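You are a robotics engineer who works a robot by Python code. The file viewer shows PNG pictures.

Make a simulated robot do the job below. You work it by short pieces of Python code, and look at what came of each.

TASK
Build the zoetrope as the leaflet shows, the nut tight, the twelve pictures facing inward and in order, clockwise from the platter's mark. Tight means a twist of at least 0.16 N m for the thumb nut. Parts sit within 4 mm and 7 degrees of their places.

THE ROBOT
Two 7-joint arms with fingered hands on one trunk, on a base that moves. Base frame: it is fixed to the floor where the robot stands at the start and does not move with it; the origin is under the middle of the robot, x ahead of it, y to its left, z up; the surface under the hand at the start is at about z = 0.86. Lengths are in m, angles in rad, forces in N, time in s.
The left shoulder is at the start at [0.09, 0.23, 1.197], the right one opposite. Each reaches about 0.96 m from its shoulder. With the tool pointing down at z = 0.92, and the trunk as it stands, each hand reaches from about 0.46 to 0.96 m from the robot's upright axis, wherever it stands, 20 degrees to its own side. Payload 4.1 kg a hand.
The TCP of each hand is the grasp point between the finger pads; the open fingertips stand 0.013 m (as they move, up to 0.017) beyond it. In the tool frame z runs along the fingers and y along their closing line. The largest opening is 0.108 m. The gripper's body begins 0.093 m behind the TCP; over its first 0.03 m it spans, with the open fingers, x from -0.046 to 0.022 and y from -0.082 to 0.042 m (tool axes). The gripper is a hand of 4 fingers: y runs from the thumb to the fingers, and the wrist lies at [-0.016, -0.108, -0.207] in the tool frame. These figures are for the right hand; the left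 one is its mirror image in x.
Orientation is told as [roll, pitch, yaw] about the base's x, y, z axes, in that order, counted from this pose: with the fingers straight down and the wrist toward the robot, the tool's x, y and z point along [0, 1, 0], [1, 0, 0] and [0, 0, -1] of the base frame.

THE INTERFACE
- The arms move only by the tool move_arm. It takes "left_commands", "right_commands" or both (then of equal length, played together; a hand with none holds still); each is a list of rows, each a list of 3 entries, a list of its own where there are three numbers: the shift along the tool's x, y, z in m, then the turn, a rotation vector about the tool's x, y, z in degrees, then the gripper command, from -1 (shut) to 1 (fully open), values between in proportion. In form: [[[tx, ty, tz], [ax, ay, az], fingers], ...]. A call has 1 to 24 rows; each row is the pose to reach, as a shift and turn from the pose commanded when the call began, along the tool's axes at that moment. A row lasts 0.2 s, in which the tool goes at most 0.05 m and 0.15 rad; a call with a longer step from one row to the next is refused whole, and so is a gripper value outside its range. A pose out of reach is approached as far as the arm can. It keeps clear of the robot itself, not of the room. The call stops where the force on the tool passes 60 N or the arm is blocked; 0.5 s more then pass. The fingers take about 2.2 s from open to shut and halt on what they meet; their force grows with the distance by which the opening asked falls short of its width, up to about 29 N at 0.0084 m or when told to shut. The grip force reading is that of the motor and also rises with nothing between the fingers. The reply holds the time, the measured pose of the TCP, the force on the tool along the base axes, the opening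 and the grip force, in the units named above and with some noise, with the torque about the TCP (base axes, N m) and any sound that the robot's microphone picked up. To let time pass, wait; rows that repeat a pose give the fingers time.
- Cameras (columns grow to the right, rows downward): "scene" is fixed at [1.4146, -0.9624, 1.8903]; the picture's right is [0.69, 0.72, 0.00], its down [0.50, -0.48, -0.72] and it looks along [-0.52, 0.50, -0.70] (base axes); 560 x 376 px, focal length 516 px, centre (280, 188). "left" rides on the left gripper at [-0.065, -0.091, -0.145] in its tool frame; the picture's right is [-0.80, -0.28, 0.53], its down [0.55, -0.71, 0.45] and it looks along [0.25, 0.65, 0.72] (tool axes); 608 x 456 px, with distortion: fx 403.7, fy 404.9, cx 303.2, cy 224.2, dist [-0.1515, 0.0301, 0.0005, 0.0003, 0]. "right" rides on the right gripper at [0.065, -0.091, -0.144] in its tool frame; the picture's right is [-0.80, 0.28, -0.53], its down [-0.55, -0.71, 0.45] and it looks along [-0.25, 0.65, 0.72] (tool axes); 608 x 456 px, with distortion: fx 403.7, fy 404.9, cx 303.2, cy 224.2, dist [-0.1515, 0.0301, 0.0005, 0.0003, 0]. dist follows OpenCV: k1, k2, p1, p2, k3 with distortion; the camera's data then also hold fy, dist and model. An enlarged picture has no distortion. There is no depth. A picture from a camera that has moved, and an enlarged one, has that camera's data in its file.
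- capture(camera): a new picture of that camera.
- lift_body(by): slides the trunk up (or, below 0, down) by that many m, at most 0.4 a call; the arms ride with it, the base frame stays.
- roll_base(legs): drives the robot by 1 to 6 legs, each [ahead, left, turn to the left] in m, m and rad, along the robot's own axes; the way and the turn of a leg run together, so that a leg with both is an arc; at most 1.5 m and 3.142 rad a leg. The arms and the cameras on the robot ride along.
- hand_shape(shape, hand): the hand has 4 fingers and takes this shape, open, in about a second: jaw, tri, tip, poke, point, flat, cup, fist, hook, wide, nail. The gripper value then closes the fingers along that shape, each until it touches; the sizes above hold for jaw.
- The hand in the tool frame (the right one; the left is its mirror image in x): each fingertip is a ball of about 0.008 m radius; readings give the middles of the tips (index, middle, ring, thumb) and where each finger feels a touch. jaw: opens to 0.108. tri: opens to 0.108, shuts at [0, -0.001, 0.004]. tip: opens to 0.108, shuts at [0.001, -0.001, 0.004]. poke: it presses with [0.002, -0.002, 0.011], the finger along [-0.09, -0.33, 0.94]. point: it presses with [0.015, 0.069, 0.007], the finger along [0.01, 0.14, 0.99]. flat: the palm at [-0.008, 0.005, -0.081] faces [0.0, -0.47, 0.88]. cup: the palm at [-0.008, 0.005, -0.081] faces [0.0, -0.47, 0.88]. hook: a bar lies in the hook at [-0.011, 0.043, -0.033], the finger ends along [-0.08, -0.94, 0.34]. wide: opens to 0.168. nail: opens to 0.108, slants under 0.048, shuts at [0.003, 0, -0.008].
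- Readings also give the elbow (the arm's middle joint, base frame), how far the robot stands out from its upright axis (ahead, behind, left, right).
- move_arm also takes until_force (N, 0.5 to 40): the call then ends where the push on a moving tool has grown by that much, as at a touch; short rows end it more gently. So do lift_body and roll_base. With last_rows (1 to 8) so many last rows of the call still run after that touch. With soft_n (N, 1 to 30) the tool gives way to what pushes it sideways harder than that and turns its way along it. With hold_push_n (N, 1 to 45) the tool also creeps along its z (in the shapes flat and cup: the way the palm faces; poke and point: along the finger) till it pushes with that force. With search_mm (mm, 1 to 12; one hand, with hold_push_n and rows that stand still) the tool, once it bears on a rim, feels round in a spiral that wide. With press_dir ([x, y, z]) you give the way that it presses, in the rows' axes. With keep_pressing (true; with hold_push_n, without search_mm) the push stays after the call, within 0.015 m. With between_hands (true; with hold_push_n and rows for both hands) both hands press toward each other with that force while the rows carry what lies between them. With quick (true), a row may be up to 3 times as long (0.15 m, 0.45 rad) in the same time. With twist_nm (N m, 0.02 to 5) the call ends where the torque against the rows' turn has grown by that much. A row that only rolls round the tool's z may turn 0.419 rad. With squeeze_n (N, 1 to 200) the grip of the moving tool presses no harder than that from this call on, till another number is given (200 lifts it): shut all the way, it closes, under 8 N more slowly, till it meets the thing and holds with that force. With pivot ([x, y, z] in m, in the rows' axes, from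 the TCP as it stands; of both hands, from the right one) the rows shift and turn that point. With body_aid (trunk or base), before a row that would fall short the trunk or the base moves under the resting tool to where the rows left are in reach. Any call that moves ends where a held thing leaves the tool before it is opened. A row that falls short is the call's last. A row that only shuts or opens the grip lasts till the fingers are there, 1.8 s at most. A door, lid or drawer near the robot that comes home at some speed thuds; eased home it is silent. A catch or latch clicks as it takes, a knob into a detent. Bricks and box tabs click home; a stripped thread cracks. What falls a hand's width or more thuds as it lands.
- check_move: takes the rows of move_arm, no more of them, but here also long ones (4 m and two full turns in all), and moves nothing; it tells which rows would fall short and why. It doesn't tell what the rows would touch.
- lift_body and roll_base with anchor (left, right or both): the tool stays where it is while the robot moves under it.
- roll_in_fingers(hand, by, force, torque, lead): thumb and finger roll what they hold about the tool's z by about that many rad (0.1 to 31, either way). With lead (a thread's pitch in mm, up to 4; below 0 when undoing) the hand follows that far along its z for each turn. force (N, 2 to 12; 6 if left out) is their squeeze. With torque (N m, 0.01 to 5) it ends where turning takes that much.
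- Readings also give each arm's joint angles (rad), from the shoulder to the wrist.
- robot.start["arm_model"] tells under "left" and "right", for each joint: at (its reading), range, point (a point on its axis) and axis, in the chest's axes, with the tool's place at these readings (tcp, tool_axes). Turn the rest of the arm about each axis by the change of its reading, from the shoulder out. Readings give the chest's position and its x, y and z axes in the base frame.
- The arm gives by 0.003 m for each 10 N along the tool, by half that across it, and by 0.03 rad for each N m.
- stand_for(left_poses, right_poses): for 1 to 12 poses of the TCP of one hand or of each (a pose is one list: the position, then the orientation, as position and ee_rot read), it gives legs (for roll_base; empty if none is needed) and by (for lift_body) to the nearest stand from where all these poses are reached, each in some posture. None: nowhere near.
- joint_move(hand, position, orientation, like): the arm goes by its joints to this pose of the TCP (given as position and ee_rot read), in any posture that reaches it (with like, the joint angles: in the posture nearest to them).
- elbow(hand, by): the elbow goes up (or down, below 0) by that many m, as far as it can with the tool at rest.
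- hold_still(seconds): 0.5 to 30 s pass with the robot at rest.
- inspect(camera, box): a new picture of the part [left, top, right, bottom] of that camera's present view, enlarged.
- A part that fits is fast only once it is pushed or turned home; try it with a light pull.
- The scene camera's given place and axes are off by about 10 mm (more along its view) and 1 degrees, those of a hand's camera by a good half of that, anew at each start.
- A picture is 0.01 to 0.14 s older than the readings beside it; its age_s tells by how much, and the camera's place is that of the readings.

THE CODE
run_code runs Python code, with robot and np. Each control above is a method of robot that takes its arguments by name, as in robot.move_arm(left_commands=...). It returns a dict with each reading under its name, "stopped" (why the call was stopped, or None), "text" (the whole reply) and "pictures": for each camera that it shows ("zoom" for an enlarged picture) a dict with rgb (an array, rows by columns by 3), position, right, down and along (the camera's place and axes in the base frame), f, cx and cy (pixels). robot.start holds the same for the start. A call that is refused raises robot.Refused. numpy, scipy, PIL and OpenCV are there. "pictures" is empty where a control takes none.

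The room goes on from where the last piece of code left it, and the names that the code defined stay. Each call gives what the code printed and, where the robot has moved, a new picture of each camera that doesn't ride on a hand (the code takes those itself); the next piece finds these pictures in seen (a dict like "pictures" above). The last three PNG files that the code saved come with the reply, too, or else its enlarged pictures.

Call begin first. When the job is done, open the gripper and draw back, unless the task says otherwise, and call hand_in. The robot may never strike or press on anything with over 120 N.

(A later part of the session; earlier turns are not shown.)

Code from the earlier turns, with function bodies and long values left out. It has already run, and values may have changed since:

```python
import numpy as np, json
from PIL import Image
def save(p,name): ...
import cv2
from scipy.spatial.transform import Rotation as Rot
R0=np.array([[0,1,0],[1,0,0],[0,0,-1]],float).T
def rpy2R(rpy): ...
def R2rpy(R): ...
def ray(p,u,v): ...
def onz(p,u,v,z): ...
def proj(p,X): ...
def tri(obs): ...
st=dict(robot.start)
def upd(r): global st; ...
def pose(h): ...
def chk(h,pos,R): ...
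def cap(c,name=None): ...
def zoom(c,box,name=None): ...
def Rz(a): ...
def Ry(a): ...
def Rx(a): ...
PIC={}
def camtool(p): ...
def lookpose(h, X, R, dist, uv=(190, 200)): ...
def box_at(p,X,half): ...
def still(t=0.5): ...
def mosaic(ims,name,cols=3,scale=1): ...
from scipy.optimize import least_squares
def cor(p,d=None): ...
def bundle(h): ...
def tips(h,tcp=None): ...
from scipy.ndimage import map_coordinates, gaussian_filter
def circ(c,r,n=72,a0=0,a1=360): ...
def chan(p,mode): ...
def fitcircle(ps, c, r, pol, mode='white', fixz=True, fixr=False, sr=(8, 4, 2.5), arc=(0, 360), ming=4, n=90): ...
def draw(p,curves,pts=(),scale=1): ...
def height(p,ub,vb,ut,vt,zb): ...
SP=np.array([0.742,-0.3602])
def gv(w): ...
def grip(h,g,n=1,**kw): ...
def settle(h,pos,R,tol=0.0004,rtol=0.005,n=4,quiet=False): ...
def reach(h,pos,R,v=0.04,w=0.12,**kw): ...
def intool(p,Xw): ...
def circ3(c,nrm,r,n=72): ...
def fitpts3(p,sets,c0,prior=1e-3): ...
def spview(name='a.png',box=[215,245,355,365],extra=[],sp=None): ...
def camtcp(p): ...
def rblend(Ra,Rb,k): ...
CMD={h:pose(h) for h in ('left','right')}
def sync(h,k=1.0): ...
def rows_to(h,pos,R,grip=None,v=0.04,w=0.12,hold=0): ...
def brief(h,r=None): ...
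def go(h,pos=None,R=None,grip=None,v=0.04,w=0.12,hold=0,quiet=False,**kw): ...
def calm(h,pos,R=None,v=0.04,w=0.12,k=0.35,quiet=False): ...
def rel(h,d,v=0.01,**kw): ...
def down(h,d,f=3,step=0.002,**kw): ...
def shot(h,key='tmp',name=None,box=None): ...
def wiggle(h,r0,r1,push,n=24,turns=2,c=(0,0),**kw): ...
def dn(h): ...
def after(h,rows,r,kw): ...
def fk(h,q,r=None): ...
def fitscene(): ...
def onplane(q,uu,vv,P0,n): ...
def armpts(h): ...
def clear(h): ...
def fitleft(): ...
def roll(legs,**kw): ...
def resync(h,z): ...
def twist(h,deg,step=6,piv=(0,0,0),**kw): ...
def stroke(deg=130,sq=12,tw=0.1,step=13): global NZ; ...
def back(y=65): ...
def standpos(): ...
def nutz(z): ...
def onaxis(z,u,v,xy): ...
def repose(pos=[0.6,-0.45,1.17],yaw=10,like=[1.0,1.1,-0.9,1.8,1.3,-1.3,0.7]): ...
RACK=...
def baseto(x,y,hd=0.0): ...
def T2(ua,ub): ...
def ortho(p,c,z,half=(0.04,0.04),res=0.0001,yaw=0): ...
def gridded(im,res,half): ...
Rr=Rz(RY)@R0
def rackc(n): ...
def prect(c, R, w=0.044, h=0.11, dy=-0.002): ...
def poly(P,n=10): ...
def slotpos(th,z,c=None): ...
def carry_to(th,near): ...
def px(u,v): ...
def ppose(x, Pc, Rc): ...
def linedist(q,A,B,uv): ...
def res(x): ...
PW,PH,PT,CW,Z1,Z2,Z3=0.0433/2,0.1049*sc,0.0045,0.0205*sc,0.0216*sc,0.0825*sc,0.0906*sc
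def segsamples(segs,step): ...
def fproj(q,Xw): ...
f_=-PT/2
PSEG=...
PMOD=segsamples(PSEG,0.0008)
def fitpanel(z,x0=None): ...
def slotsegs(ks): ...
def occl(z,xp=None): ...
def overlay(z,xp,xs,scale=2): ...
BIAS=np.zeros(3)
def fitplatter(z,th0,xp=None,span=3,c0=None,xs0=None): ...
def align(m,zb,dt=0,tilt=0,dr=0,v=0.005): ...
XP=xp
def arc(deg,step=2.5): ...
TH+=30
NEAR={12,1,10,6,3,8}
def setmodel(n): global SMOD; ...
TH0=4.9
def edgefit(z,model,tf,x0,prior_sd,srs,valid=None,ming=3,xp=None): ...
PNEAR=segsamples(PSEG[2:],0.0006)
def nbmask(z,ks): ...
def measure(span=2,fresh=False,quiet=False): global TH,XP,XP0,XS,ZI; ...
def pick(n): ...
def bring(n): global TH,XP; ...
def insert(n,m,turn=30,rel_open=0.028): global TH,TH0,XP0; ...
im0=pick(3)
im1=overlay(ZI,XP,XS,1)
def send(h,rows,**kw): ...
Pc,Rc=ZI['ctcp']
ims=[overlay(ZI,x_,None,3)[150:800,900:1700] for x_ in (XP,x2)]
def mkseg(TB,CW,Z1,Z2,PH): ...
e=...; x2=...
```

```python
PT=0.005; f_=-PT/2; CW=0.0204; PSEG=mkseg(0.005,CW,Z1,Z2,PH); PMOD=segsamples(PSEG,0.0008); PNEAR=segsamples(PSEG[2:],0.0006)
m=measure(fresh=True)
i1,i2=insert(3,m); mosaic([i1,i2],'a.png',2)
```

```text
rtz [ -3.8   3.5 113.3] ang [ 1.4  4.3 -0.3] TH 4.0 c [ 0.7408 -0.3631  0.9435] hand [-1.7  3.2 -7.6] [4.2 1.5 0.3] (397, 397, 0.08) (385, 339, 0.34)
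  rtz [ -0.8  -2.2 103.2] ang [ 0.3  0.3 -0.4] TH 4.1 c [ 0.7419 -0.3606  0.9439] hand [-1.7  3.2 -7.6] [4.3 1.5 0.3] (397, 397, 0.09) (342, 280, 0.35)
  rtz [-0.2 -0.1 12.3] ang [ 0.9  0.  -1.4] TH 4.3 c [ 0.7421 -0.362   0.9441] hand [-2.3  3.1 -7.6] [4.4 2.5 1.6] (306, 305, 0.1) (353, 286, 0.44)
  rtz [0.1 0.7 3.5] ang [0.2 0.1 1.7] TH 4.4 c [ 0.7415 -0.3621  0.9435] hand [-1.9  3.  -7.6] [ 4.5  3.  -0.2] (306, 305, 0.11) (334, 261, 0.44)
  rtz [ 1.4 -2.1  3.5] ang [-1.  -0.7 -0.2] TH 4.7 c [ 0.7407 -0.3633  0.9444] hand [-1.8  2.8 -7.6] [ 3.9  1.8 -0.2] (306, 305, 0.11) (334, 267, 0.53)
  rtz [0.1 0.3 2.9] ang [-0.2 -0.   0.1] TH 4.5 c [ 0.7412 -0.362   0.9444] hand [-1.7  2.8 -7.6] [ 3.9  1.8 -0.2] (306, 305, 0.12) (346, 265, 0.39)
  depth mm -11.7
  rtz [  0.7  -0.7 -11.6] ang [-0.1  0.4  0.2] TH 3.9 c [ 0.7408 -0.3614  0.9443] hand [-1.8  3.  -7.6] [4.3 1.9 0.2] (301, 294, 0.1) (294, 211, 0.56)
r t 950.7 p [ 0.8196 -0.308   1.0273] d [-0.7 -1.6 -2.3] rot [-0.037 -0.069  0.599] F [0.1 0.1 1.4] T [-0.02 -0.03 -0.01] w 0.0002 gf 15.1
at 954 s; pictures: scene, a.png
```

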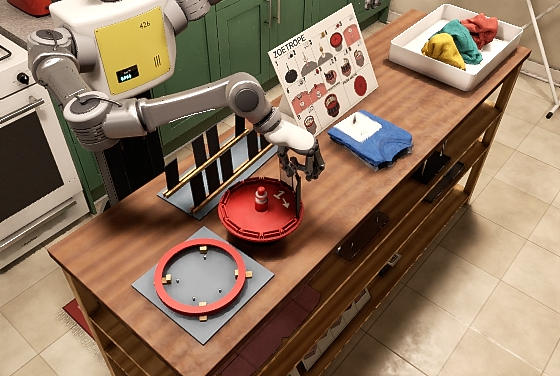

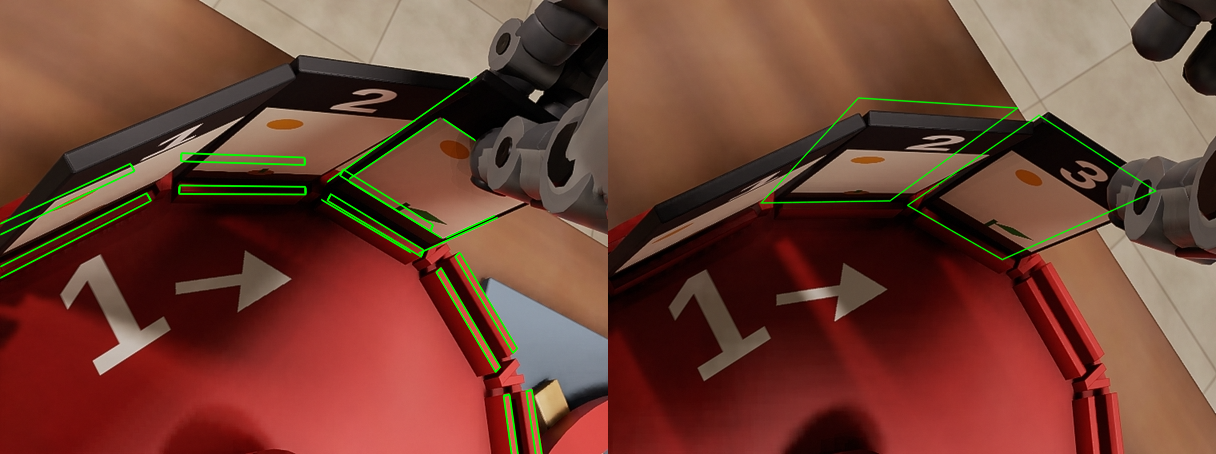

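```python
ims=[]
for n in (4,5):
    print('==',n); im0=pick(n); m=bring(n); i1,i2=insert(n,m); ims+=[im0,i1,i2]; mosaic(ims,'a.png',3)
```

```text
== 4
  rack fit d mm [-2.8 -0.1 -2. ] [-2.6  0.2 -0.5] (220, 218, 0.21) [1.306, 0.899, -1.119, 2.36, 0.946, -1.602, 1.485]
  touch [[0.0109, 0.0014, 0.0047], [-0.0097, 0.0004, 0.004], None, [0.0016, -0.0037, 0.0031]] 14.9
  rtz [ -3.3   2.1 110.5] ang [-0.4  4.5  2.6] TH 3.3 c [ 0.7413 -0.3615  0.9442] hand [-0.7  2.8 -5.8] [ 4.6 -0.3 -2.1] (397, 397, 0.08) (381, 357, 0.36)
  rtz [ -0.5  -2.2 102.3] ang [ 0.2  0.3 -0.2] TH 3.4 c [ 0.742  -0.3623  0.9438] hand [-0.7  2.9 -5.8] [ 4.7 -0.3 -2.1] (397, 397, 0.09) (350, 291, 0.35)
  rtz [ 2.6 -0.4 10.1] ang [ 0.2 -0.1  0.3] TH 3.6 c [ 0.7414 -0.3612  0.9442] hand [-0.9  2.8 -5.7] [ 4.7 -0.1 -2.3] (306, 305, 0.1) (344, 269, 0.44)
  rtz [-1.3 -0.6  4.3] ang [ 0.   0.5 -0.1] TH 3.7 c [ 0.7412 -0.3623  0.9445] hand [-1.   2.8 -5.8] [ 5.1  0.  -2.4] (306, 305, 0.12) (349, 278, 0.39)
  rtz [-1.   0.5  3.5] ang [0.2 0.4 0.5] TH 3.5 c [ 0.7416 -0.3628  0.9455] hand [-1.   2.8 -5.8] [ 5.4  0.  -2.4] (306, 305, 0.1) (334, 275, 0.4)
  rtz [ 0.  -1.1  1.8] ang [-0.2  0.1 -0.1] TH 3.8 c [ 0.7426 -0.3622  0.9444] hand [-1.   2.7 -5.8] [ 5.6 -0.  -2.4] (306, 303, 0.1) (336, 276, 0.44)
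  rtz [-0.6  0.2  3.6] ang [-0.1  0.3  0. ] TH 3.6 c [ 0.7405 -0.3617  0.9452] hand [-1.1  2.8 -5.8] [ 5.7  0.  -2.5] (306, 305, 0.1) (338, 271, 0.42)
  depth mm -12.3
  rtz [  0.5  -0.1 -11.3] ang [ 0.4 -0.7  0.3] TH 3.1 c [ 0.7428 -0.3608  0.9437] hand [-1.2  2.7 -5.8] [ 4.9  0.4 -2.2] (304, 294, 0.1) (290, 243, 0.46)
r t 1000.1 p [ 0.82   -0.3099  1.0295] d [ 0.4 -0.2 -2.4] rot [ 0.003 -0.102  0.543] F [0.3 0.2 1.7] T [0.01 0.   0.06] w 0.0002 gf 15.4
== 5
  rack fit d mm [-4.6 -2.4 -2. ] [-2.5  0.1 -0.2] (221, 219, 0.17) [1.625, 0.351, -1.309, 2.044, 0.997, -1.667, 1.805]
  touch [[0.0088, -0.0004, 0.0045], [-0.0104, 0.0002, 0.0037], None, [0.0015, -0.0043, 0.0018]] 14.9
  rtz [-11.4   5.6 111.6] ang [2.2 8.6 3.3] TH 2.5 c [ 0.741  -0.3615  0.9439] hand [-0.3  2.8 -7.5] [ 8.3  2.3 -2.8] (397, 397, 0.08) (376, 345, 0.36)
  rtz [ -0.   -3.4 102.6] ang [-0.5 -0.4 -1.2] TH 2.8 c [ 0.7412 -0.3617  0.9445] hand [-0.4  2.6 -7.3] [ 7.9  1.6 -2. ] (397, 396, 0.1) (308, 238, 0.37)
  rtz [-1.6 -0.4 10.1] ang [ 0.7 -0.2  0.3] TH 2.8 c [ 0.7413 -0.3624  0.9445] hand [-0.4  2.5 -7.3] [ 7.6  2.1 -2.9] (305, 305, 0.12) (334, 297, 0.4)
  rtz [-0.5  0.4  4.9] ang [ 0.   0.3 -0. ] TH 2.9 c [ 0.7405 -0.3626  0.9454] hand [-0.3  2.6 -7.3] [ 7.7  1.9 -3.1] (306, 305, 0.12) (338, 270, 0.47)
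  depth mm -14.1
  rtz [  1.8  -1.3 -12.6] ang [ 0.   0.  -0.9] TH 4.2 c [ 0.741  -0.3627  0.9444] hand [-0.9  2.5 -7.3] [ 7.3  2.3 -3.4] (301, 294, 0.13) (261, 195, 0.45)
r t 1047.2 p [ 0.8215 -0.3095  1.0277] d [ 0.6  0.2 -1.7] rot [-0.037 -0.133  0.519] F [ 2.1 -1.3  3. ] T [ 0.03  0.02 -0.02] w 0.0022 gf 15.0
at 1051 s; pictures: scene, a.png
```

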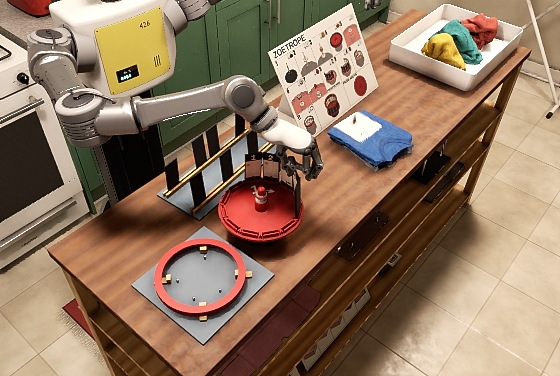

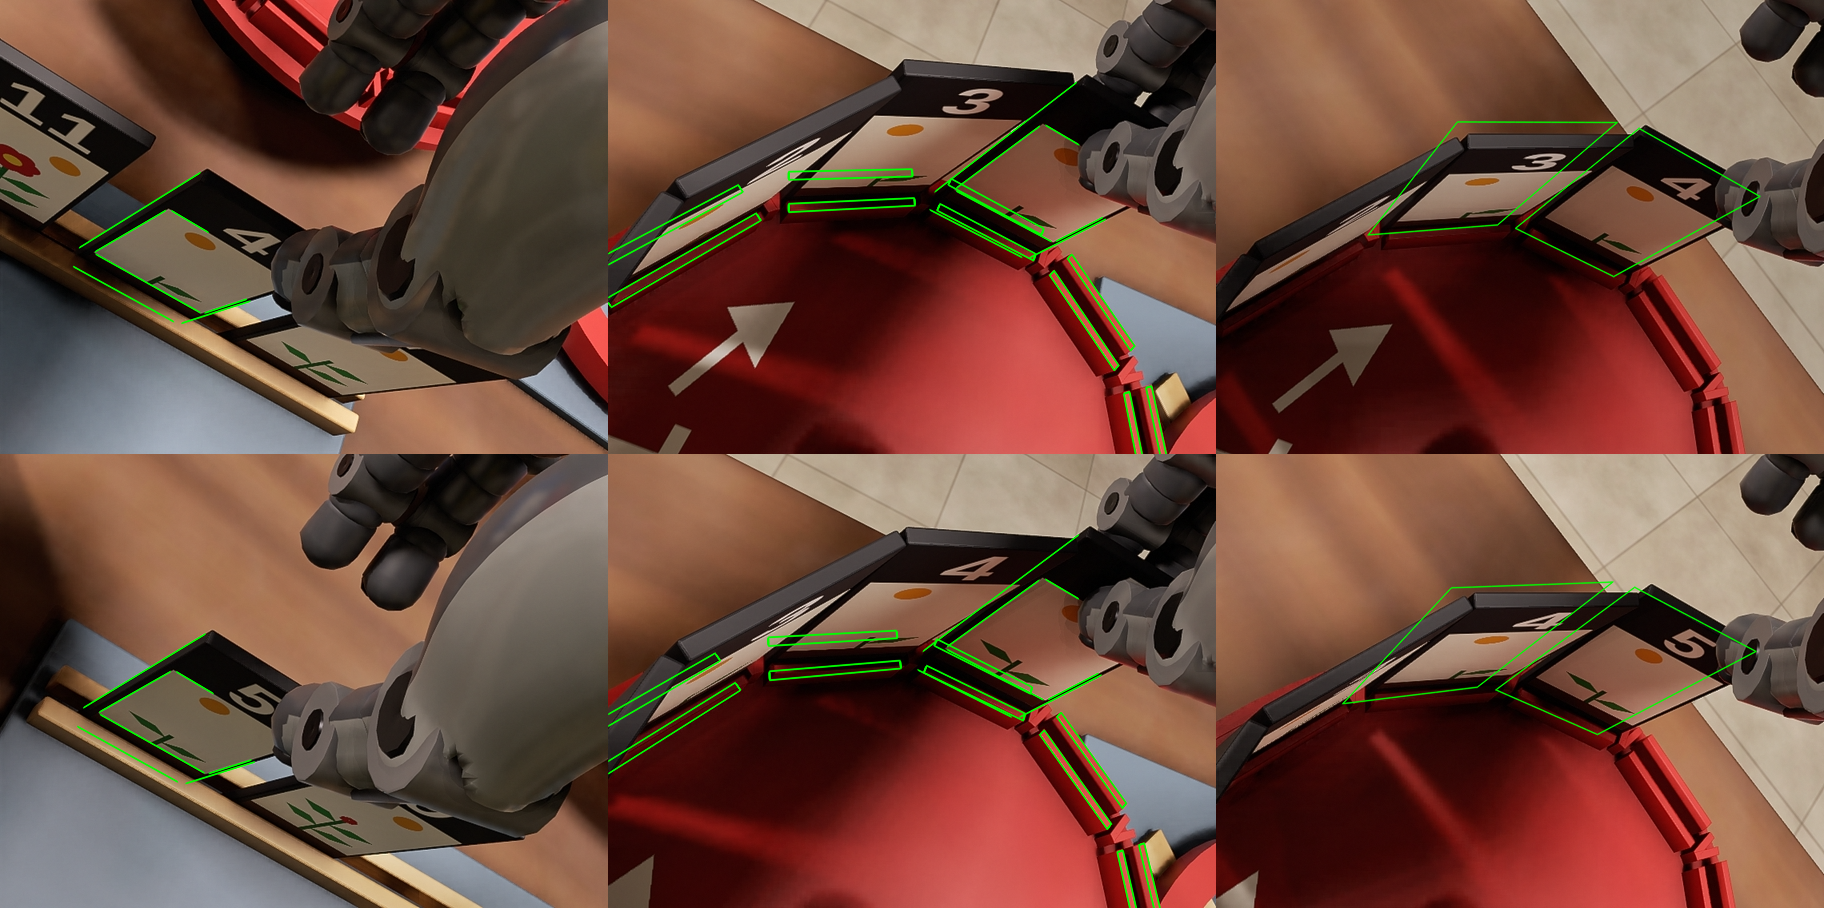

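```python
TH0=2.9
ims=[]
for n in (6,7,8):
    print('==',n); im0=pick(n); m=bring(n); i1,i2=insert(n,m); ims+=[im0,i1,i2]; mosaic(ims,'a.png',3)
```

```text
== 6
None [-0.0586, -0.3007, -0.002]
  rack fit d mm [-2.4 -0.9 -2. ] [-2.4  0.2 -0.3] (220, 218, 0.16) [1.438, 0.881, -1.264, 2.382, 0.965, -1.543, 1.625]
  touch [[0.0096, -0.001, 0.0045], [-0.0083, -0.0008, 0.0042], None, [0.0007, -0.0049, 0.0029]] 14.8
None [0.0211, -0.3001, 0.009]
  rtz [ -8.2   4.4 111.2] ang [-0.4  5.4  0.6] TH 2.1 c [ 0.7434 -0.3613  0.9441] hand [ 1.3 -0.4 -5.8] [ 5.5 -0.1  0.4] (397, 397, 0.12) (377, 352, 0.36)
  rtz [ -0.3  -0.  102.2] ang [ 0.1  0.3 -0.2] TH 2.3 c [ 0.7401 -0.3627  0.9438] hand [ 1.3 -0.3 -5.7] [ 5.6 -0.1  0.3] (397, 397, 0.12) (313, 270, 0.35)
  rtz [ 1.  -1.7 12.4] ang [-0.  -0.4 -0.2] TH 2.3 c [ 0.7413 -0.3623  0.9453] hand [ 1.1 -0.3 -5.7] [5.6 0.  0.4] (306, 305, 0.11) (323, 264, 0.38)
  rtz [ 0.1 -1.5  4.1] ang [-0.9  0.  -0.5] TH 2.3 c [ 0.7419 -0.3608  0.9449] hand [ 1.2 -0.3 -5.7] [ 5.3 -0.9  0.7] (306, 305, 0.12) (324, 271, 0.36)
  rtz [ 0.5 -1.   2.9] ang [-0.5 -0.  -0.5] TH 2.4 c [ 0.7422 -0.3623  0.9452] hand [ 1.2 -0.4 -5.7] [ 5.3 -1.2  1. ] (306, 305, 0.12) (322, 254, 0.37)
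  rtz [-0.6  1.2  2. ] ang [ 0.6 -0.1  0.7] TH 2.2 c [ 0.742  -0.3618  0.9452] hand [ 1.2 -0.3 -5.7] [ 5.4 -0.9  0.5] (306, 305, 0.12) (293, 268, 0.37)
  rtz [ 1.4 -0.9  2.4] ang [-0.1 -0.1  0.2] TH 2.2 c [ 0.7421 -0.3611  0.9451] hand [ 1.1 -0.3 -5.7] [ 5.4 -0.9  0.5] (306, 305, 0.12) (313, 265, 0.4)
  depth mm -3.5
  rtz [ 1.2 -2.  -2.7] ang [-2.7  0.6  2.3] TH -0.1 c [ 0.7411 -0.3621  0.9445] hand [ 1.9 -0.2 -5.7] [ 6.  -3.5  0.6] (306, 305, 0.12) (283, 258, 0.39)
  rtz [0.  1.5 1.3] ang [-0.5  0.4  2.1] TH 1.4 c [ 0.7409 -0.3623  0.945 ] hand [ 1.3 -0.1 -5.7] [ 5.9 -1.2 -0.6] (304, 293, 0.12) (313, 260, 0.36)
  rtz [ 1.  -1.4  3.4] ang [-0.2 -0.3  0.2] TH 1.3 c [ 0.7421 -0.3617  0.9451] hand [ 1.6 -0.2 -5.7] [ 5.9 -1.4 -0.5] (306, 306, 0.12) (322, 280, 0.38)
  rtz [-0.5  0.2  2.7] ang [ 0.5  0.7 -0.3] TH 1.3 c [ 0.7406 -0.3618  0.9456] hand [ 1.4 -0.2 -5.7] [ 6.2 -0.8 -0.3] (306, 306, 0.12) (323, 288, 0.39)
  depth mm -13.4
  rtz [  0.1   0.  -11.3] ang [-0.4  0.4  0. ] TH 0.5 c [ 0.7407 -0.3617  0.9441] hand [ 1.5 -0.1 -5.7] [ 6.  -1.8 -0. ] (304, 294, 0.12) (280, 221, 0.44)
r t 1110.2 p [ 0.8252 -0.3121  1.0314] d [-1.1  2.3 -1.9] rot [ 0.03  -0.102  0.533] F [-0.4  0.7  1.9] T [ 0.01 -0.03  0.  ] w 0.0001 gf 15.7
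== 7
  rack fit d mm [-4.1  0.1 -2. ] [-2.5  0.1 -0.5] (202, 201, 0.21) [1.36, 1.124, -1.225, 2.386, 0.983, -1.395, 1.436]
  touch [[0.0097, 0.0002, 0.0045], [-0.0095, -0.0012, 0.003], None, [0.0016, -0.0054, 0.0022]] 14.5
  rtz [ -7.2   2.1 110.2] ang [-0.5  5.   4.2] TH 0.3 c [ 0.7418 -0.3627  0.9444] hand [-0.3  0.9 -6.5] [ 5.  -0.4 -4.1] (397, 397, 0.08) (380, 354, 0.33)
  rtz [ -1.7  -2.3 102.5] ang [0.5 0.3 0.5] TH 0.5 c [ 0.7421 -0.3626  0.9445] hand [-0.3  1.1 -6.3] [ 5.2 -0.1 -4.6] (397, 397, 0.08) (348, 287, 0.35)
  rtz [-1.5 -0.8 12.9] ang [-0.5  0.1 -0.5] TH 1.3 c [ 0.741  -0.3637  0.9439] hand [-0.5  0.9 -6.3] [ 5.5 -0.3 -4.8] (306, 305, 0.13) (335, 253, 0.55)
  rtz [ 0.3 -2.4  2.1] ang [-0.3  0.  -0.3] TH 0.7 c [ 0.7416 -0.3629  0.9449] hand [-0.6  0.9 -6.3] [ 5.6 -0.8 -4.1] (306, 305, 0.12) (328, 267, 0.41)
  rtz [0.4 1.  2.9] ang [ 1.1 -0.4 -1.2] TH 0.6 c [ 0.7411 -0.3613  0.9454] hand [-1.   1.1 -6.3] [ 5.3  0.5 -2.9] (306, 305, 0.12) (344, 270, 0.44)
  rtz [0.9 0.1 3.4] ang [-0.7  0.5  0.6] TH 0.9 c [ 0.7417 -0.3628  0.9457] hand [-1.   1.1 -6.3] [ 5.8 -0.3 -3.8] (291, 277, 0.13) (314, 266, 0.36)
  depth mm -12.3
  rtz [  0.9  -1.  -12.1] ang [-0.3  0.7  0.1] TH 1.2 c [ 0.7412 -0.3625  0.944 ] hand [-0.8  1.3 -6.3] [ 6.1  0.1 -3.5] (304, 296, 0.13) (285, 211, 0.52)
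r t 1158.3 p [ 0.824  -0.3108  1.0297] d [-3.2 -0.5 -1.1] rot [-0.002 -0.096  0.486] F [ 0.  -0.6  1.4] T [-0.03  0.    0.01] w 0.0014 gf 14.4
== 8
None [-0.0704, -0.2971, -0.004]
  rack fit d mm [ 5.1  2.7 -2. ] [ 4.6  0.4 -0.4] (194, 192, 0.15) [1.363, 1.185, -1.281, 2.354, 0.983, -1.292, 1.381]
  touch [[0.0099, -0.0017, 0.0042], [-0.0091, -0.0011, 0.0042], None, [0.0007, -0.0052, 0.0033]] 15.0
None [0.0249, -0.3023, -0.002]
  rtz [ -9.3   0.1 111.3] ang [-0.2  6.3  1.4] TH 1.0 c [ 0.7413 -0.3622  0.9446] hand [-1.3  0.2 -6.5] [ 6.4 -0.  -1.1] (397, 397, 0.1) (376, 356, 0.36)
  rtz [ -1.1   1.3 100.5] ang [1.  1.  0.3] TH 1.0 c [ 0.7405 -0.3616  0.9445] hand [-1.7  0.7 -6.1] [ 7.   1.  -1.4] (397, 397, 0.1) (316, 271, 0.31)
  rtz [-0.4 -2.7 10.7] ang [-0.3  0.3  0.2] TH 1.2 c [ 0.7422 -0.3621  0.9453] hand [-1.6  0.8 -6.1] [ 7.3  1.  -1.9] (306, 305, 0.12) (330, 279, 0.42)
  rtz [0.3 1.2 3.5] ang [ 0.3 -0.2 -0.2] TH 1.2 c [ 0.7421 -0.3622  0.9456] hand [-1.6  0.7 -6.1] [ 7.2  1.  -2. ] (306, 305, 0.12) (325, 261, 0.48)
  rtz [ 0.2 -0.2  2.2] ang [-0.1  0.1  0.2] TH 1.3 c [ 0.7419 -0.3617  0.9454] hand [-1.6  0.7 -6.1] [ 7.2  1.  -2. ] (306, 305, 0.12) (312, 245, 0.46)
  depth mm -14.7
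  rtz [  0.7  -0.6 -11.4] ang [-0.   0.6 -0.1] TH 0.9 c [ 0.7405 -0.3616  0.9431] hand [-1.8  1.  -6.1] [ 7.9  1.  -1.1] (301, 296, 0.12) (267, 186, 0.43)
r t 1211.1 p [ 0.825  -0.3103  1.029 ] d [-0.4  0.9 -3.1] rot [-0.015 -0.129  0.512] F [ 0.3 -0.5  0.5] T [-0.02 -0.03 -0.01] w 0.0007 gf 14.7
at 1215 s; pictures: scene, a.png
```

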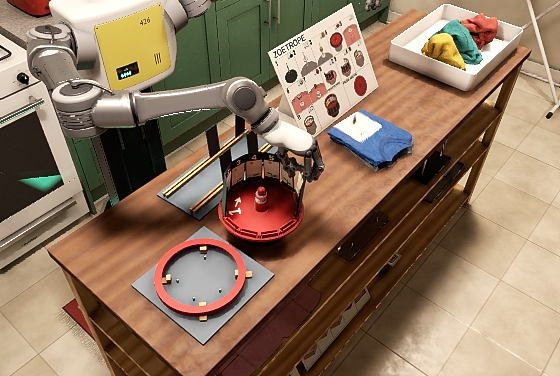

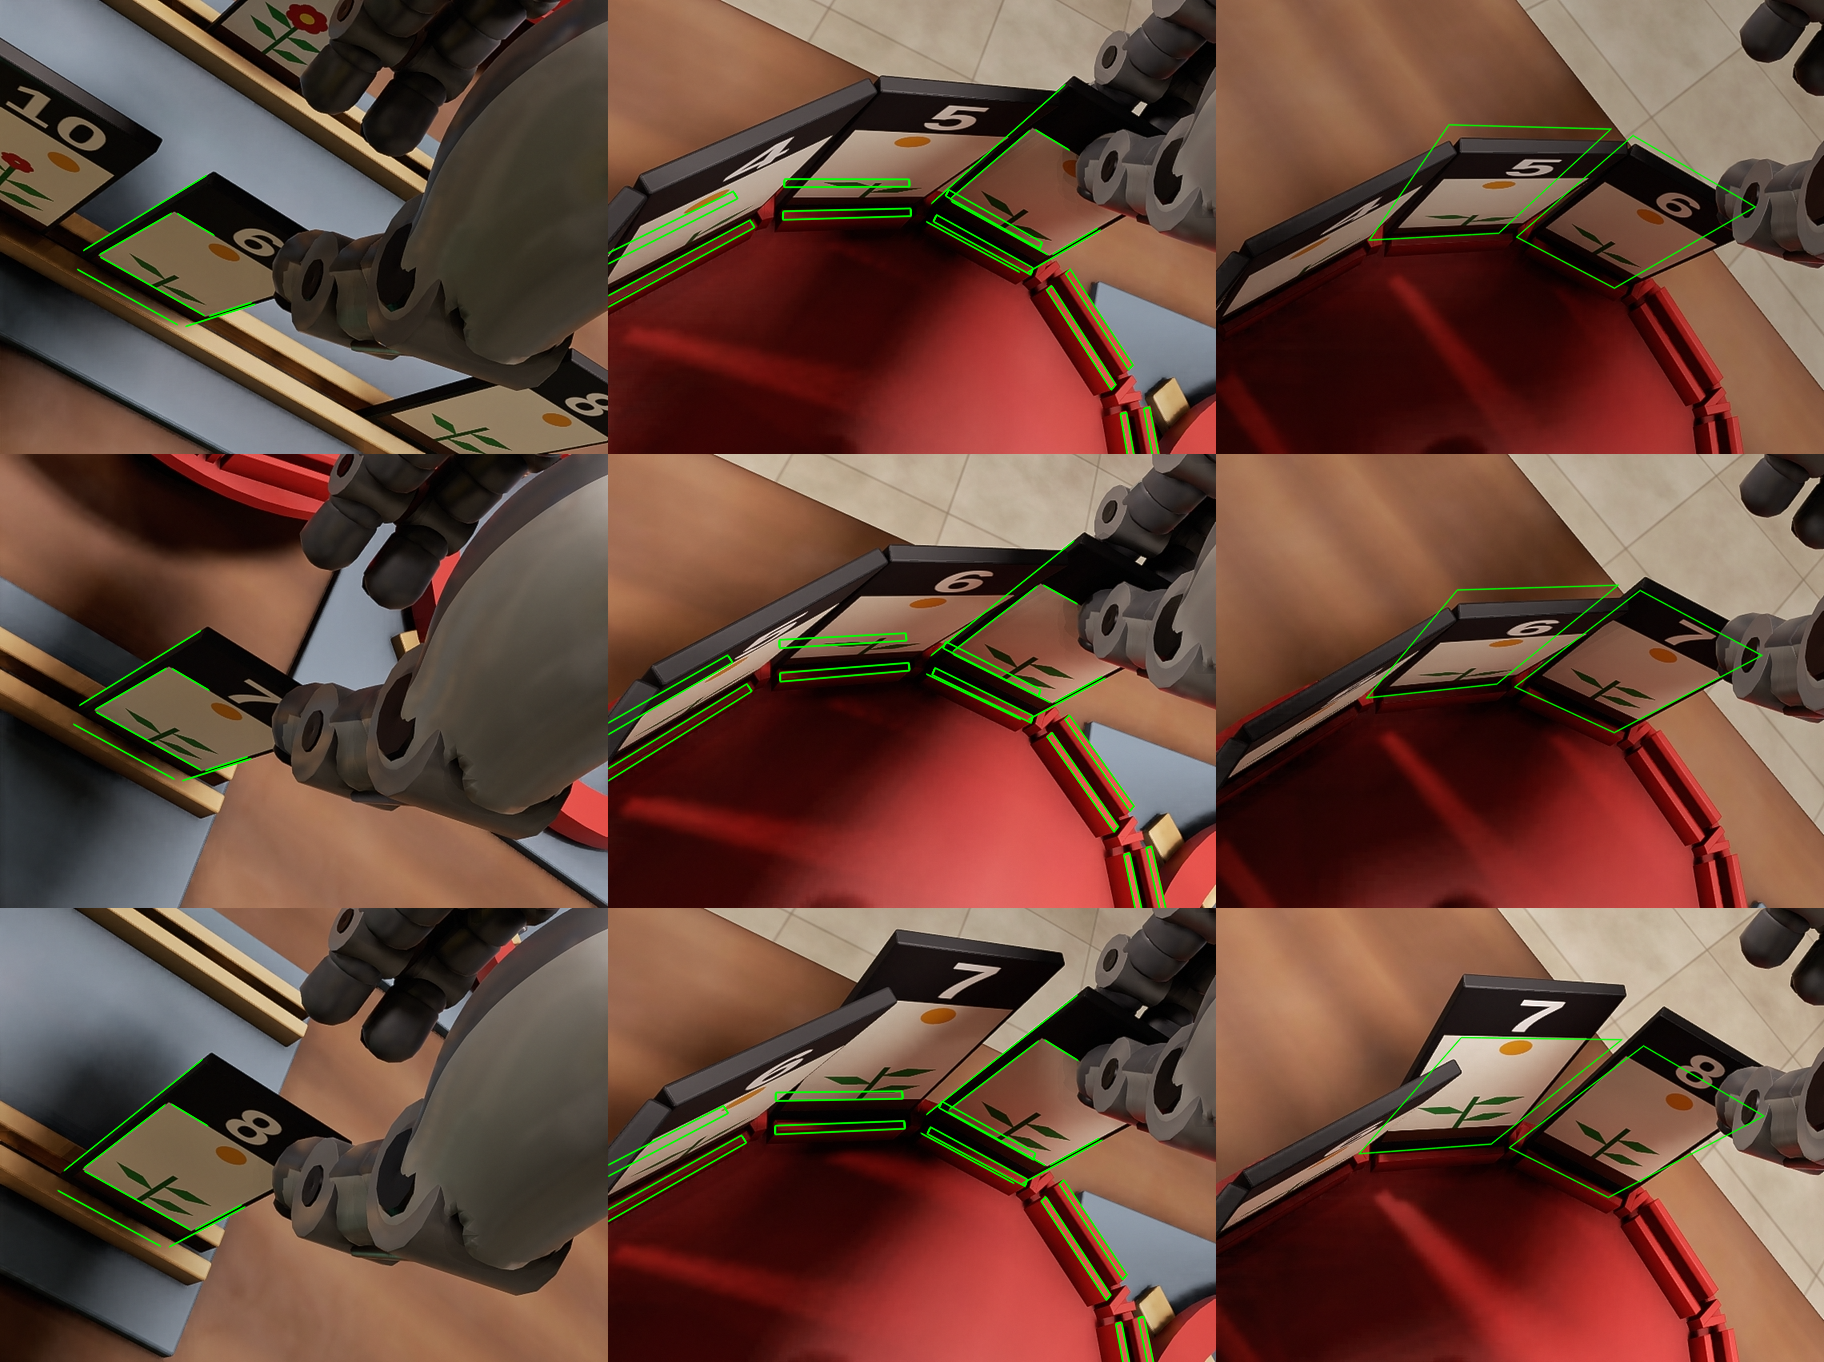

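```python
def tops(z,ns,nlast,zt=1.036):
    return [poly(prect(slotpos(TH0+30*(nlast+1-n),zt),Rz(TH0+30*(nlast+1-n))@R0,0.0433,0.1032,-0.0025)) for n in ns]
P=CMD['right'][0]; go('right',[P[0]-0.02,P[1],1.11],None,quiet=True)
vs=[(Rz(25)@R0,[0.745,-0.385,1.11]),(Rz(25)@Ry(18)@R0,[0.76,-0.345,1.13])]
ims=[]
for i,(R,P) in enumerate(vs):
    t=chk('right',P,R)['text']; assert 'every row' in t
    calm('right',P,R,k=0.5,quiet=True); print(st['right_joint angles']); p=shot('right',f'v{i}f'); z=shot('right',f'v{i}',None,box_at(cor(p),slotpos(TH0+55,1.0),140))
    ims.append(draw(z,tops(z,(6,7,8),8),[],1.5))
mosaic(ims,'a.png',2)
zs=zoom('scene',[215,135,325,225]); PIC['sc']=zs; Image.fromarray(draw(zs,tops(zs,(6,7,8),8),[],2)).save('b.png')
```

```text
[1.621, 0.874, -1.253, 1.696, 1.337, -1.171, 0.808]
[1.778, 0.578, -1.278, 1.162, 1.641, -1.452, 0.532]
at 1221 s; pictures: scene, a.png, b.png
```

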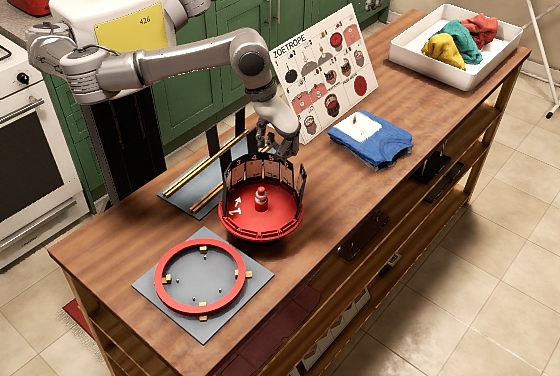

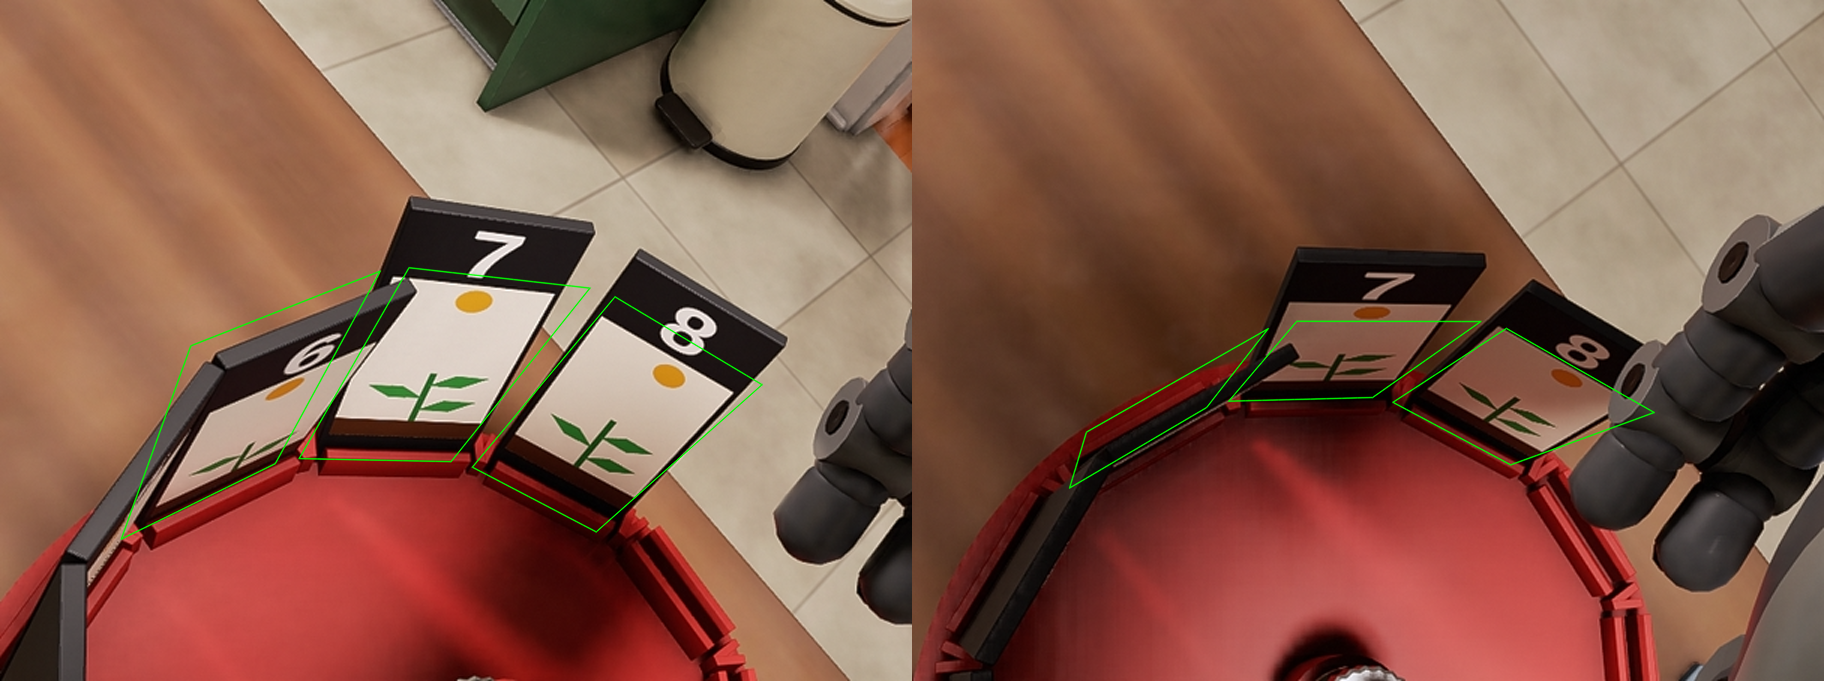

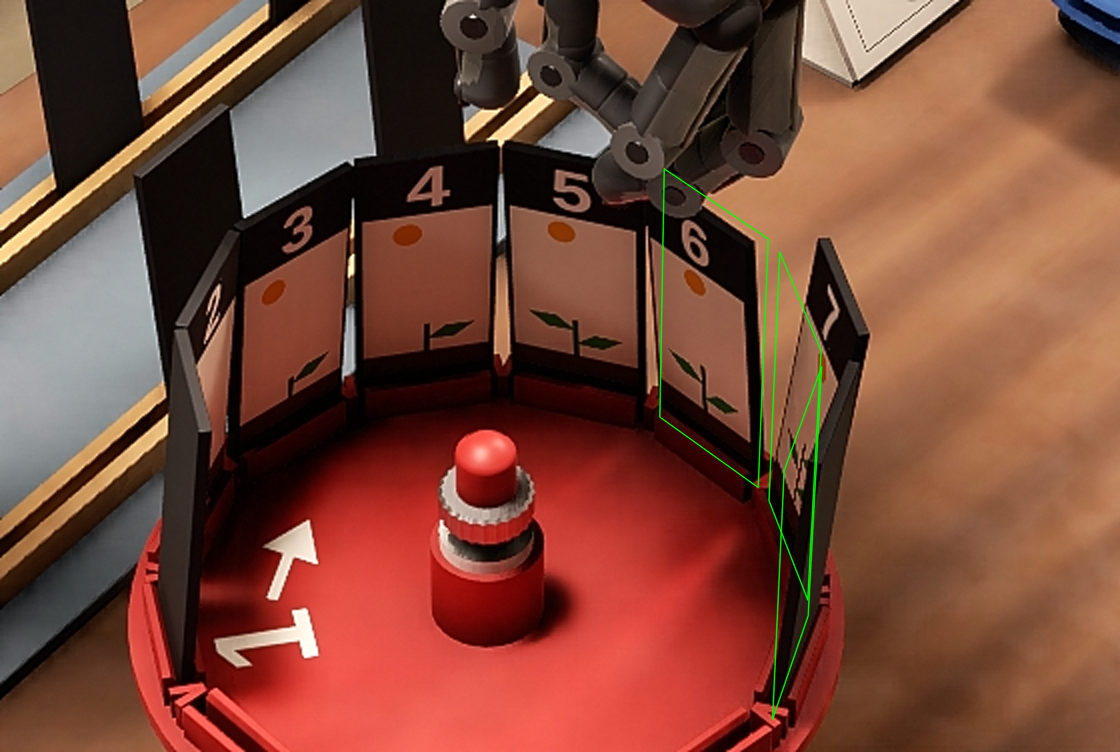

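```python
a,b=cor(PIC['v0']),cor(PIC['v1'])
for n,ua,ub,k in [('7L',(408,205),(1296,255),2),('7R',(593,231),(1484,262),2),('7 creamBL',(335,418),(1262,381),2),('7 creamBR',(480,427),(1395,381),2),('8L',(634,258),(1527,289),1),('8 creamBL',(510,446),(1424,388),1),('8 creamBR',(634,497),(1537,452),1),('6L',(219,365),(1098,462),3),('6R',(416,293),(1299,356),3)]:
    th=TH0+30*k
    X_,e=tri([(a,ua[0]/1.5,ua[1]/1.5),(b,(ub[0]-912)/1.5,ub[1]/1.5)]); print(n,X_,e[0],(Rz(th).T@(X_-slotpos(th,0))*1000).round(1), 'at z=1.036:',(Rz(th).T@(onz(b,(ub[0]-912)/1.5,ub[1]/1.5,1.036)-slotpos(th,0))*1000).round(1))
print(0.9337+PH-Z2)
```

```text
7L [ 0.7757 -0.2557  1.0393] [-0.3 -0. ] [  11.7   21.4 1039.3] at z=1.036: [  12.7   20.8 1036. ]
7R [ 0.8133 -0.278   1.0411] [-0.8 -0.2] [  10.5  -22.2 1041.1] at z=1.036: [  12.1  -23.9 1036. ]
7 creamBL [ 0.7743 -0.269   0.9548] [2.1 0.7] [ -0.6  16.2 954.8] at z=1.036: [ -16.1   29.8 1036. ]
7 creamBR [ 0.8079 -0.2891  0.9554] [-0.1  0.1] [ -1.8 -22.9 955.4] at z=1.036: [ -16.7    0.1 1036. ]
8L [ 0.819  -0.2885  1.0411] [-0.2  0. ] [   6.9   22.1 1041.1] at z=1.036: [   9.1   20.9 1036. ]
8 creamBL [ 0.8186 -0.2957  0.9445] [-1.2 -0.3] [  2.8  16.1 944.5] at z=1.036: [ -25.5   33.1 1036. ]
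8 creamBR [ 0.8321 -0.3303  0.9618] [-1.7 -0.4] [ -3.3 -20.6 961.8] at z=1.036: [ -26.2    2.  1036. ]
6L [ 0.7175 -0.275   1.0433] [-3.6 -1. ] [ -10.4   23.2 1043.3] at z=1.036: [  -9.1   23.  1036. ]
6R [ 0.7639 -0.2755  1.0398] [-0.5 -0.1] [ -11.7  -23.1 1039.8] at z=1.036: [ -11.3  -24.1 1036. ]
0.9557436363636365
at 1221 s; pictures: none, as the robot has not moved
```

```python
th8=TH0+30
def regrip(th,zt=1.030,op=0.045,Rh=None):
    Rh=Rz(th)@R0 if Rh is None else Rh
    grip('right',gv(op),1)
    calm('right',slotpos(th,1.085,SPc),Rh,k=0.5,quiet=True)
    r=go('right',slotpos(th,zt,SPc),None,v=0.004,until_force=3); assert not r['stopped']
    r=send('right',[[[0,0,0],[0,0,0],-1]]*3,squeeze_n=18); brief('right'); print(r.get('right_touch'))
SPc=np.array([0.7415,-0.3615])
regrip(th8)
TH=th8; setmodel(8); m=measure(span=5,fresh=True); i1=overlay(ZI,XP,XS,1)
for F in (6,9,12):
    r=go('right',None,None,hold=8,hold_push_n=F,press_dir=dn('right'))
m=measure(); i2=overlay(ZI,XP,XS,1)
mosaic([i1,i2],'a.png',2)
```

```text
r t 1226.6 p [ 0.8241 -0.3131  1.0291] d [ 0.2 -0.8 -0.9] rot [-0.002  0.001  0.539] F [0.1 0.3 0.6] T [0.   0.01 0.01] w 0.0442 gf 0.1
r t 1229.5 p [ 0.8243 -0.313   1.029 ] d [ 0.4 -0.7 -1. ] rot [-0.002  0.001  0.539] F [ 1.3 -0.9  0.9] T [0.   0.   0.04] w 0.0005 gf 18.0
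[[0.0104, -0.0006, 0.0038], [-0.012, -0.0008, 0.0041], None, [0.001, -0.0038, 0.0022]]
  rtz [ 0.   0.3 -9.2] ang [-2.1 -0.6 -0.9] TH 29.7 c [ 0.742  -0.362   0.9453] hand [  2.3  -0.4 -11.3] [-0.5 -2.   2.1] (392, 385, 0.14) (315, 264, 0.39)
r t 1231.8 p [ 0.8244 -0.3146  1.0248] d [ 0.5 -2.3  0. ] rot [ 0.    -0.004  0.54 ] F [ 0.1 -1.1  5.4] T [ 0.02 -0.02  0.05] w 0.0005 gf 18.4
r t 1234.1 p [ 0.8227 -0.3131  1.0238] d [-1.2 -0.8  0. ] rot [ 0.    -0.005  0.54 ] F [ 0.2 -0.8  9.1] T [0.02 0.03 0.09] w 0.0016 gf 18.2
r t 1236.4 p [ 0.8231 -0.313   1.0234] d [-0.8 -0.7  0. ] rot [ 0.    -0.005  0.54 ] F [ 1.1 -1.1 12.2] T [ 0.   -0.02  0.05] w 0.0015 gf 18.1
  rtz [  0.8  -0.4 -12.2] ang [-0.3 -0.8 -0.7] TH 30.8 c [ 0.7419 -0.3618  0.9431] hand [  1.1  -0.5 -11.3] [-0.5 -0.2  0.8] (302, 293, 0.08) (309, 245, 0.47)
at 1236 s; pictures: scene, a.png
```

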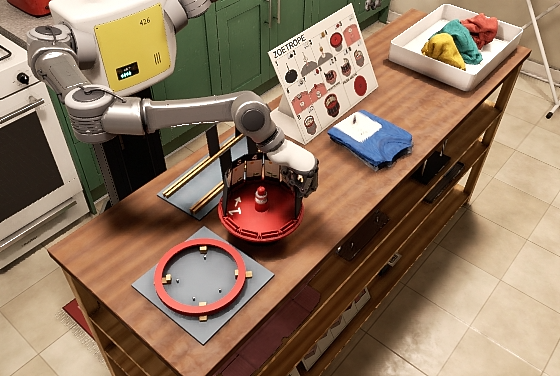

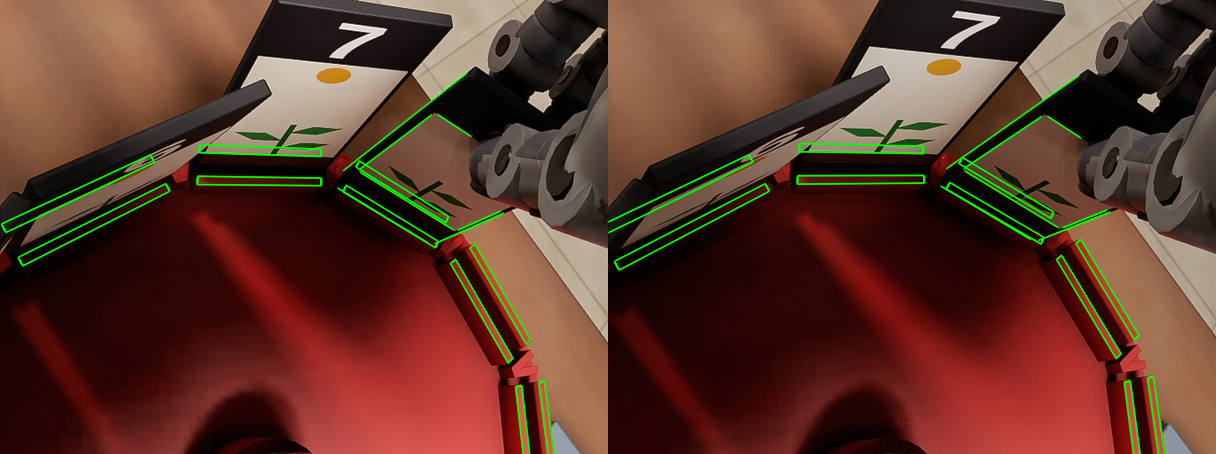

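```python
r=rel('right',[0,0,0.0045],v=0.001,hold=3); still(); m=measure()
r=grip('right',gv(0.03),2); print(r['text'].split('\n')[-1])
rel('right',[0,0,0.045],v=0.01); 
ims=[]
for i in range(3):
    r=still(1 if i<2 else 6); print(r['text'].split('\n')[-1][:30]); z=shot('right','done',None,[100,240,330,412]); ims.append(draw(z,tops(z,(7,8),8,1.038),[],1))
mosaic(ims,'a.png',3)
```

```text
r t 1238.5 p [ 0.823  -0.3128  1.0242] d [-0.9 -0.5 -3.7] rot [ 0.    -0.002  0.54 ] F [ 0.8 -0.2  4.8] T [0.03 0.   0.04] w 0.0011 gf 17.7
  rtz [  0.5  -0.1 -11.3] ang [-0.4 -0.8 -0.6] TH 30.9 c [ 0.7431 -0.363   0.9437] hand [  1.3  -0.7 -11.3] [-0.7 -0.3  0.6] (304, 294, 0.11) (314, 265, 0.39)
stops so far: 1
r t 1242.9 p [ 0.8256 -0.3147  1.0675] d [ 1.7 -2.4 -5.4] rot [-0.003  0.     0.539] F [ 0.1 -0.7 -0.8] T [-0.01  0.    0.01] w 0.0323 gf 0.1
stops so far: 1
stops so far: 1
stops so far: 1
at 1251 s; pictures: scene, a.png
```

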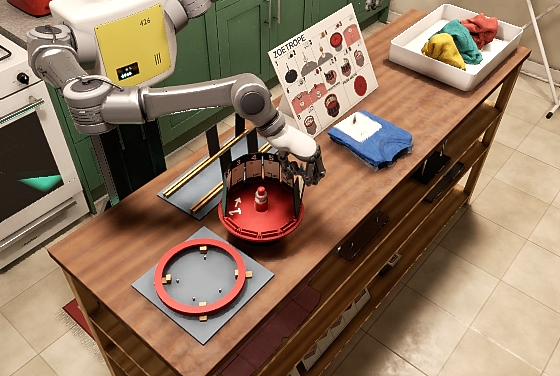

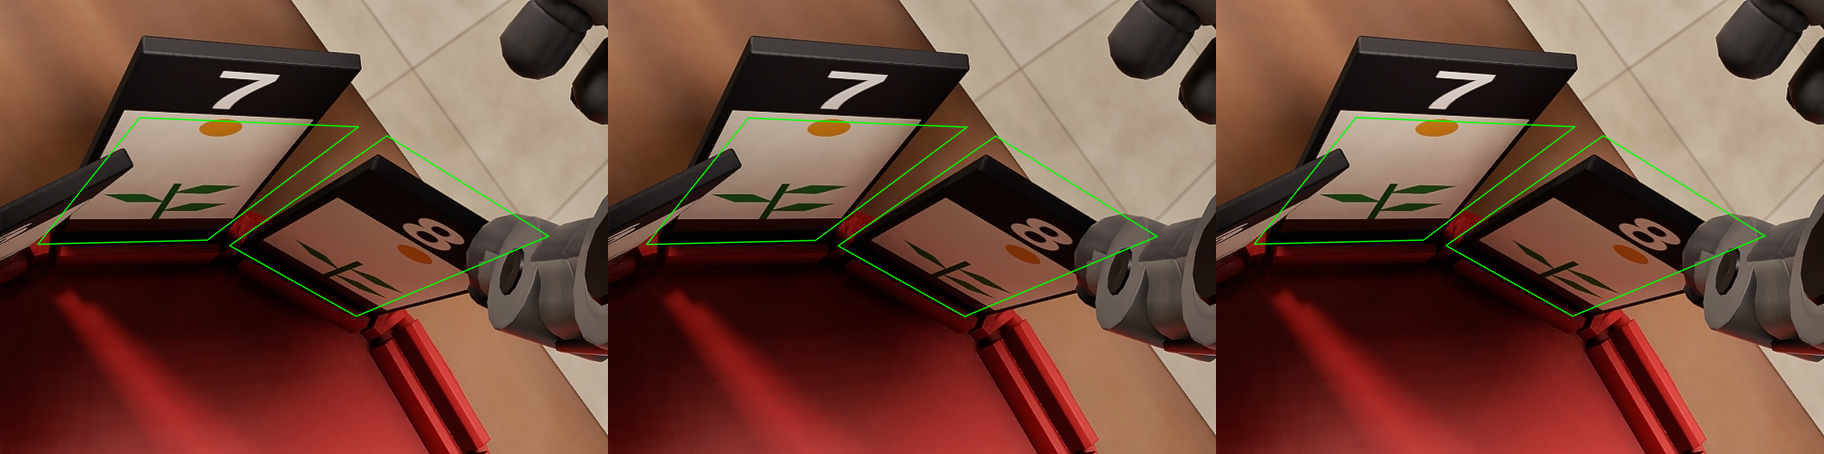

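```python
import inspect as _i
print(CMD['right'],pose('right'),TH0,RACK)
```

```text
(array([ 0.8239, -0.3123,  1.0729]), array([[-0.5131,  0.8583,  0.0001],
       [ 0.8583,  0.5131, -0.0011],
       [-0.001 , -0.0005, -1.    ]])) (array([ 0.8257, -0.3147,  1.0672]), array([[-0.5133,  0.8582,  0.0015],
       [ 0.8582,  0.5133, -0.0026],
       [-0.003 ,  0.    , -1.    ]])) 0.8581333038158228 {5: (0.526, -0.15), 9: (0.536, -0.208), 2: (0.547, -0.265), 11: (0.557, -0.323), 4: (0.5677, -0.38), 7: (0.579, -0.438), 12: (0.431, -0.169), 1: (0.4374, -0.227), 10: (0.448, -0.284), 6: (0.458, -0.341), 3: (0.469, -0.3986), 8: (0.4845, -0.4555)}
at 1251 s; pictures: none, as the robot has not moved
```

```python
still(); sync('right',0.8)
rel('right',[0,0,0.04],v=0.01)
grip('right',gv(0.028),1)
im0=pick(9); m=bring(9)
mosaic([im0,overlay(ZI,XP,XS,1)],'a.png',2)
```

```text
r t 1252.7 p [ 0.824  -0.3128  1.1062] d [-1.3  1.4 -2.1] rot [-0.001  0.     0.539] F [ 0.  -0.6  1.4] T [ 0.02 -0.03  0.04] w 0.0323 gf 0.2
  rack fit d mm [-3.3 -2.2 -2. ] [-2.8  0.  -0.1] (221, 219, 0.13) [1.686, 0.532, -1.438, 2.175, 1.018, -1.518, 1.854]
  touch [[0.0103, 0.0012, 0.005], [-0.0097, 0.0009, 0.0041], None, [0.0005, -0.0033, 0.0024]] 15.4
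  rtz [ -8.9   6.4 111.5] ang [1.8 6.4 0.1] TH 0.5 c [ 0.7422 -0.3622  0.9446] hand [ 1.6  2.9 -6.9] [6.3 1.9 0.1] (397, 397, 0.1) (389, 374, 0.31)
at 1274 s; pictures: scene, a.png
```

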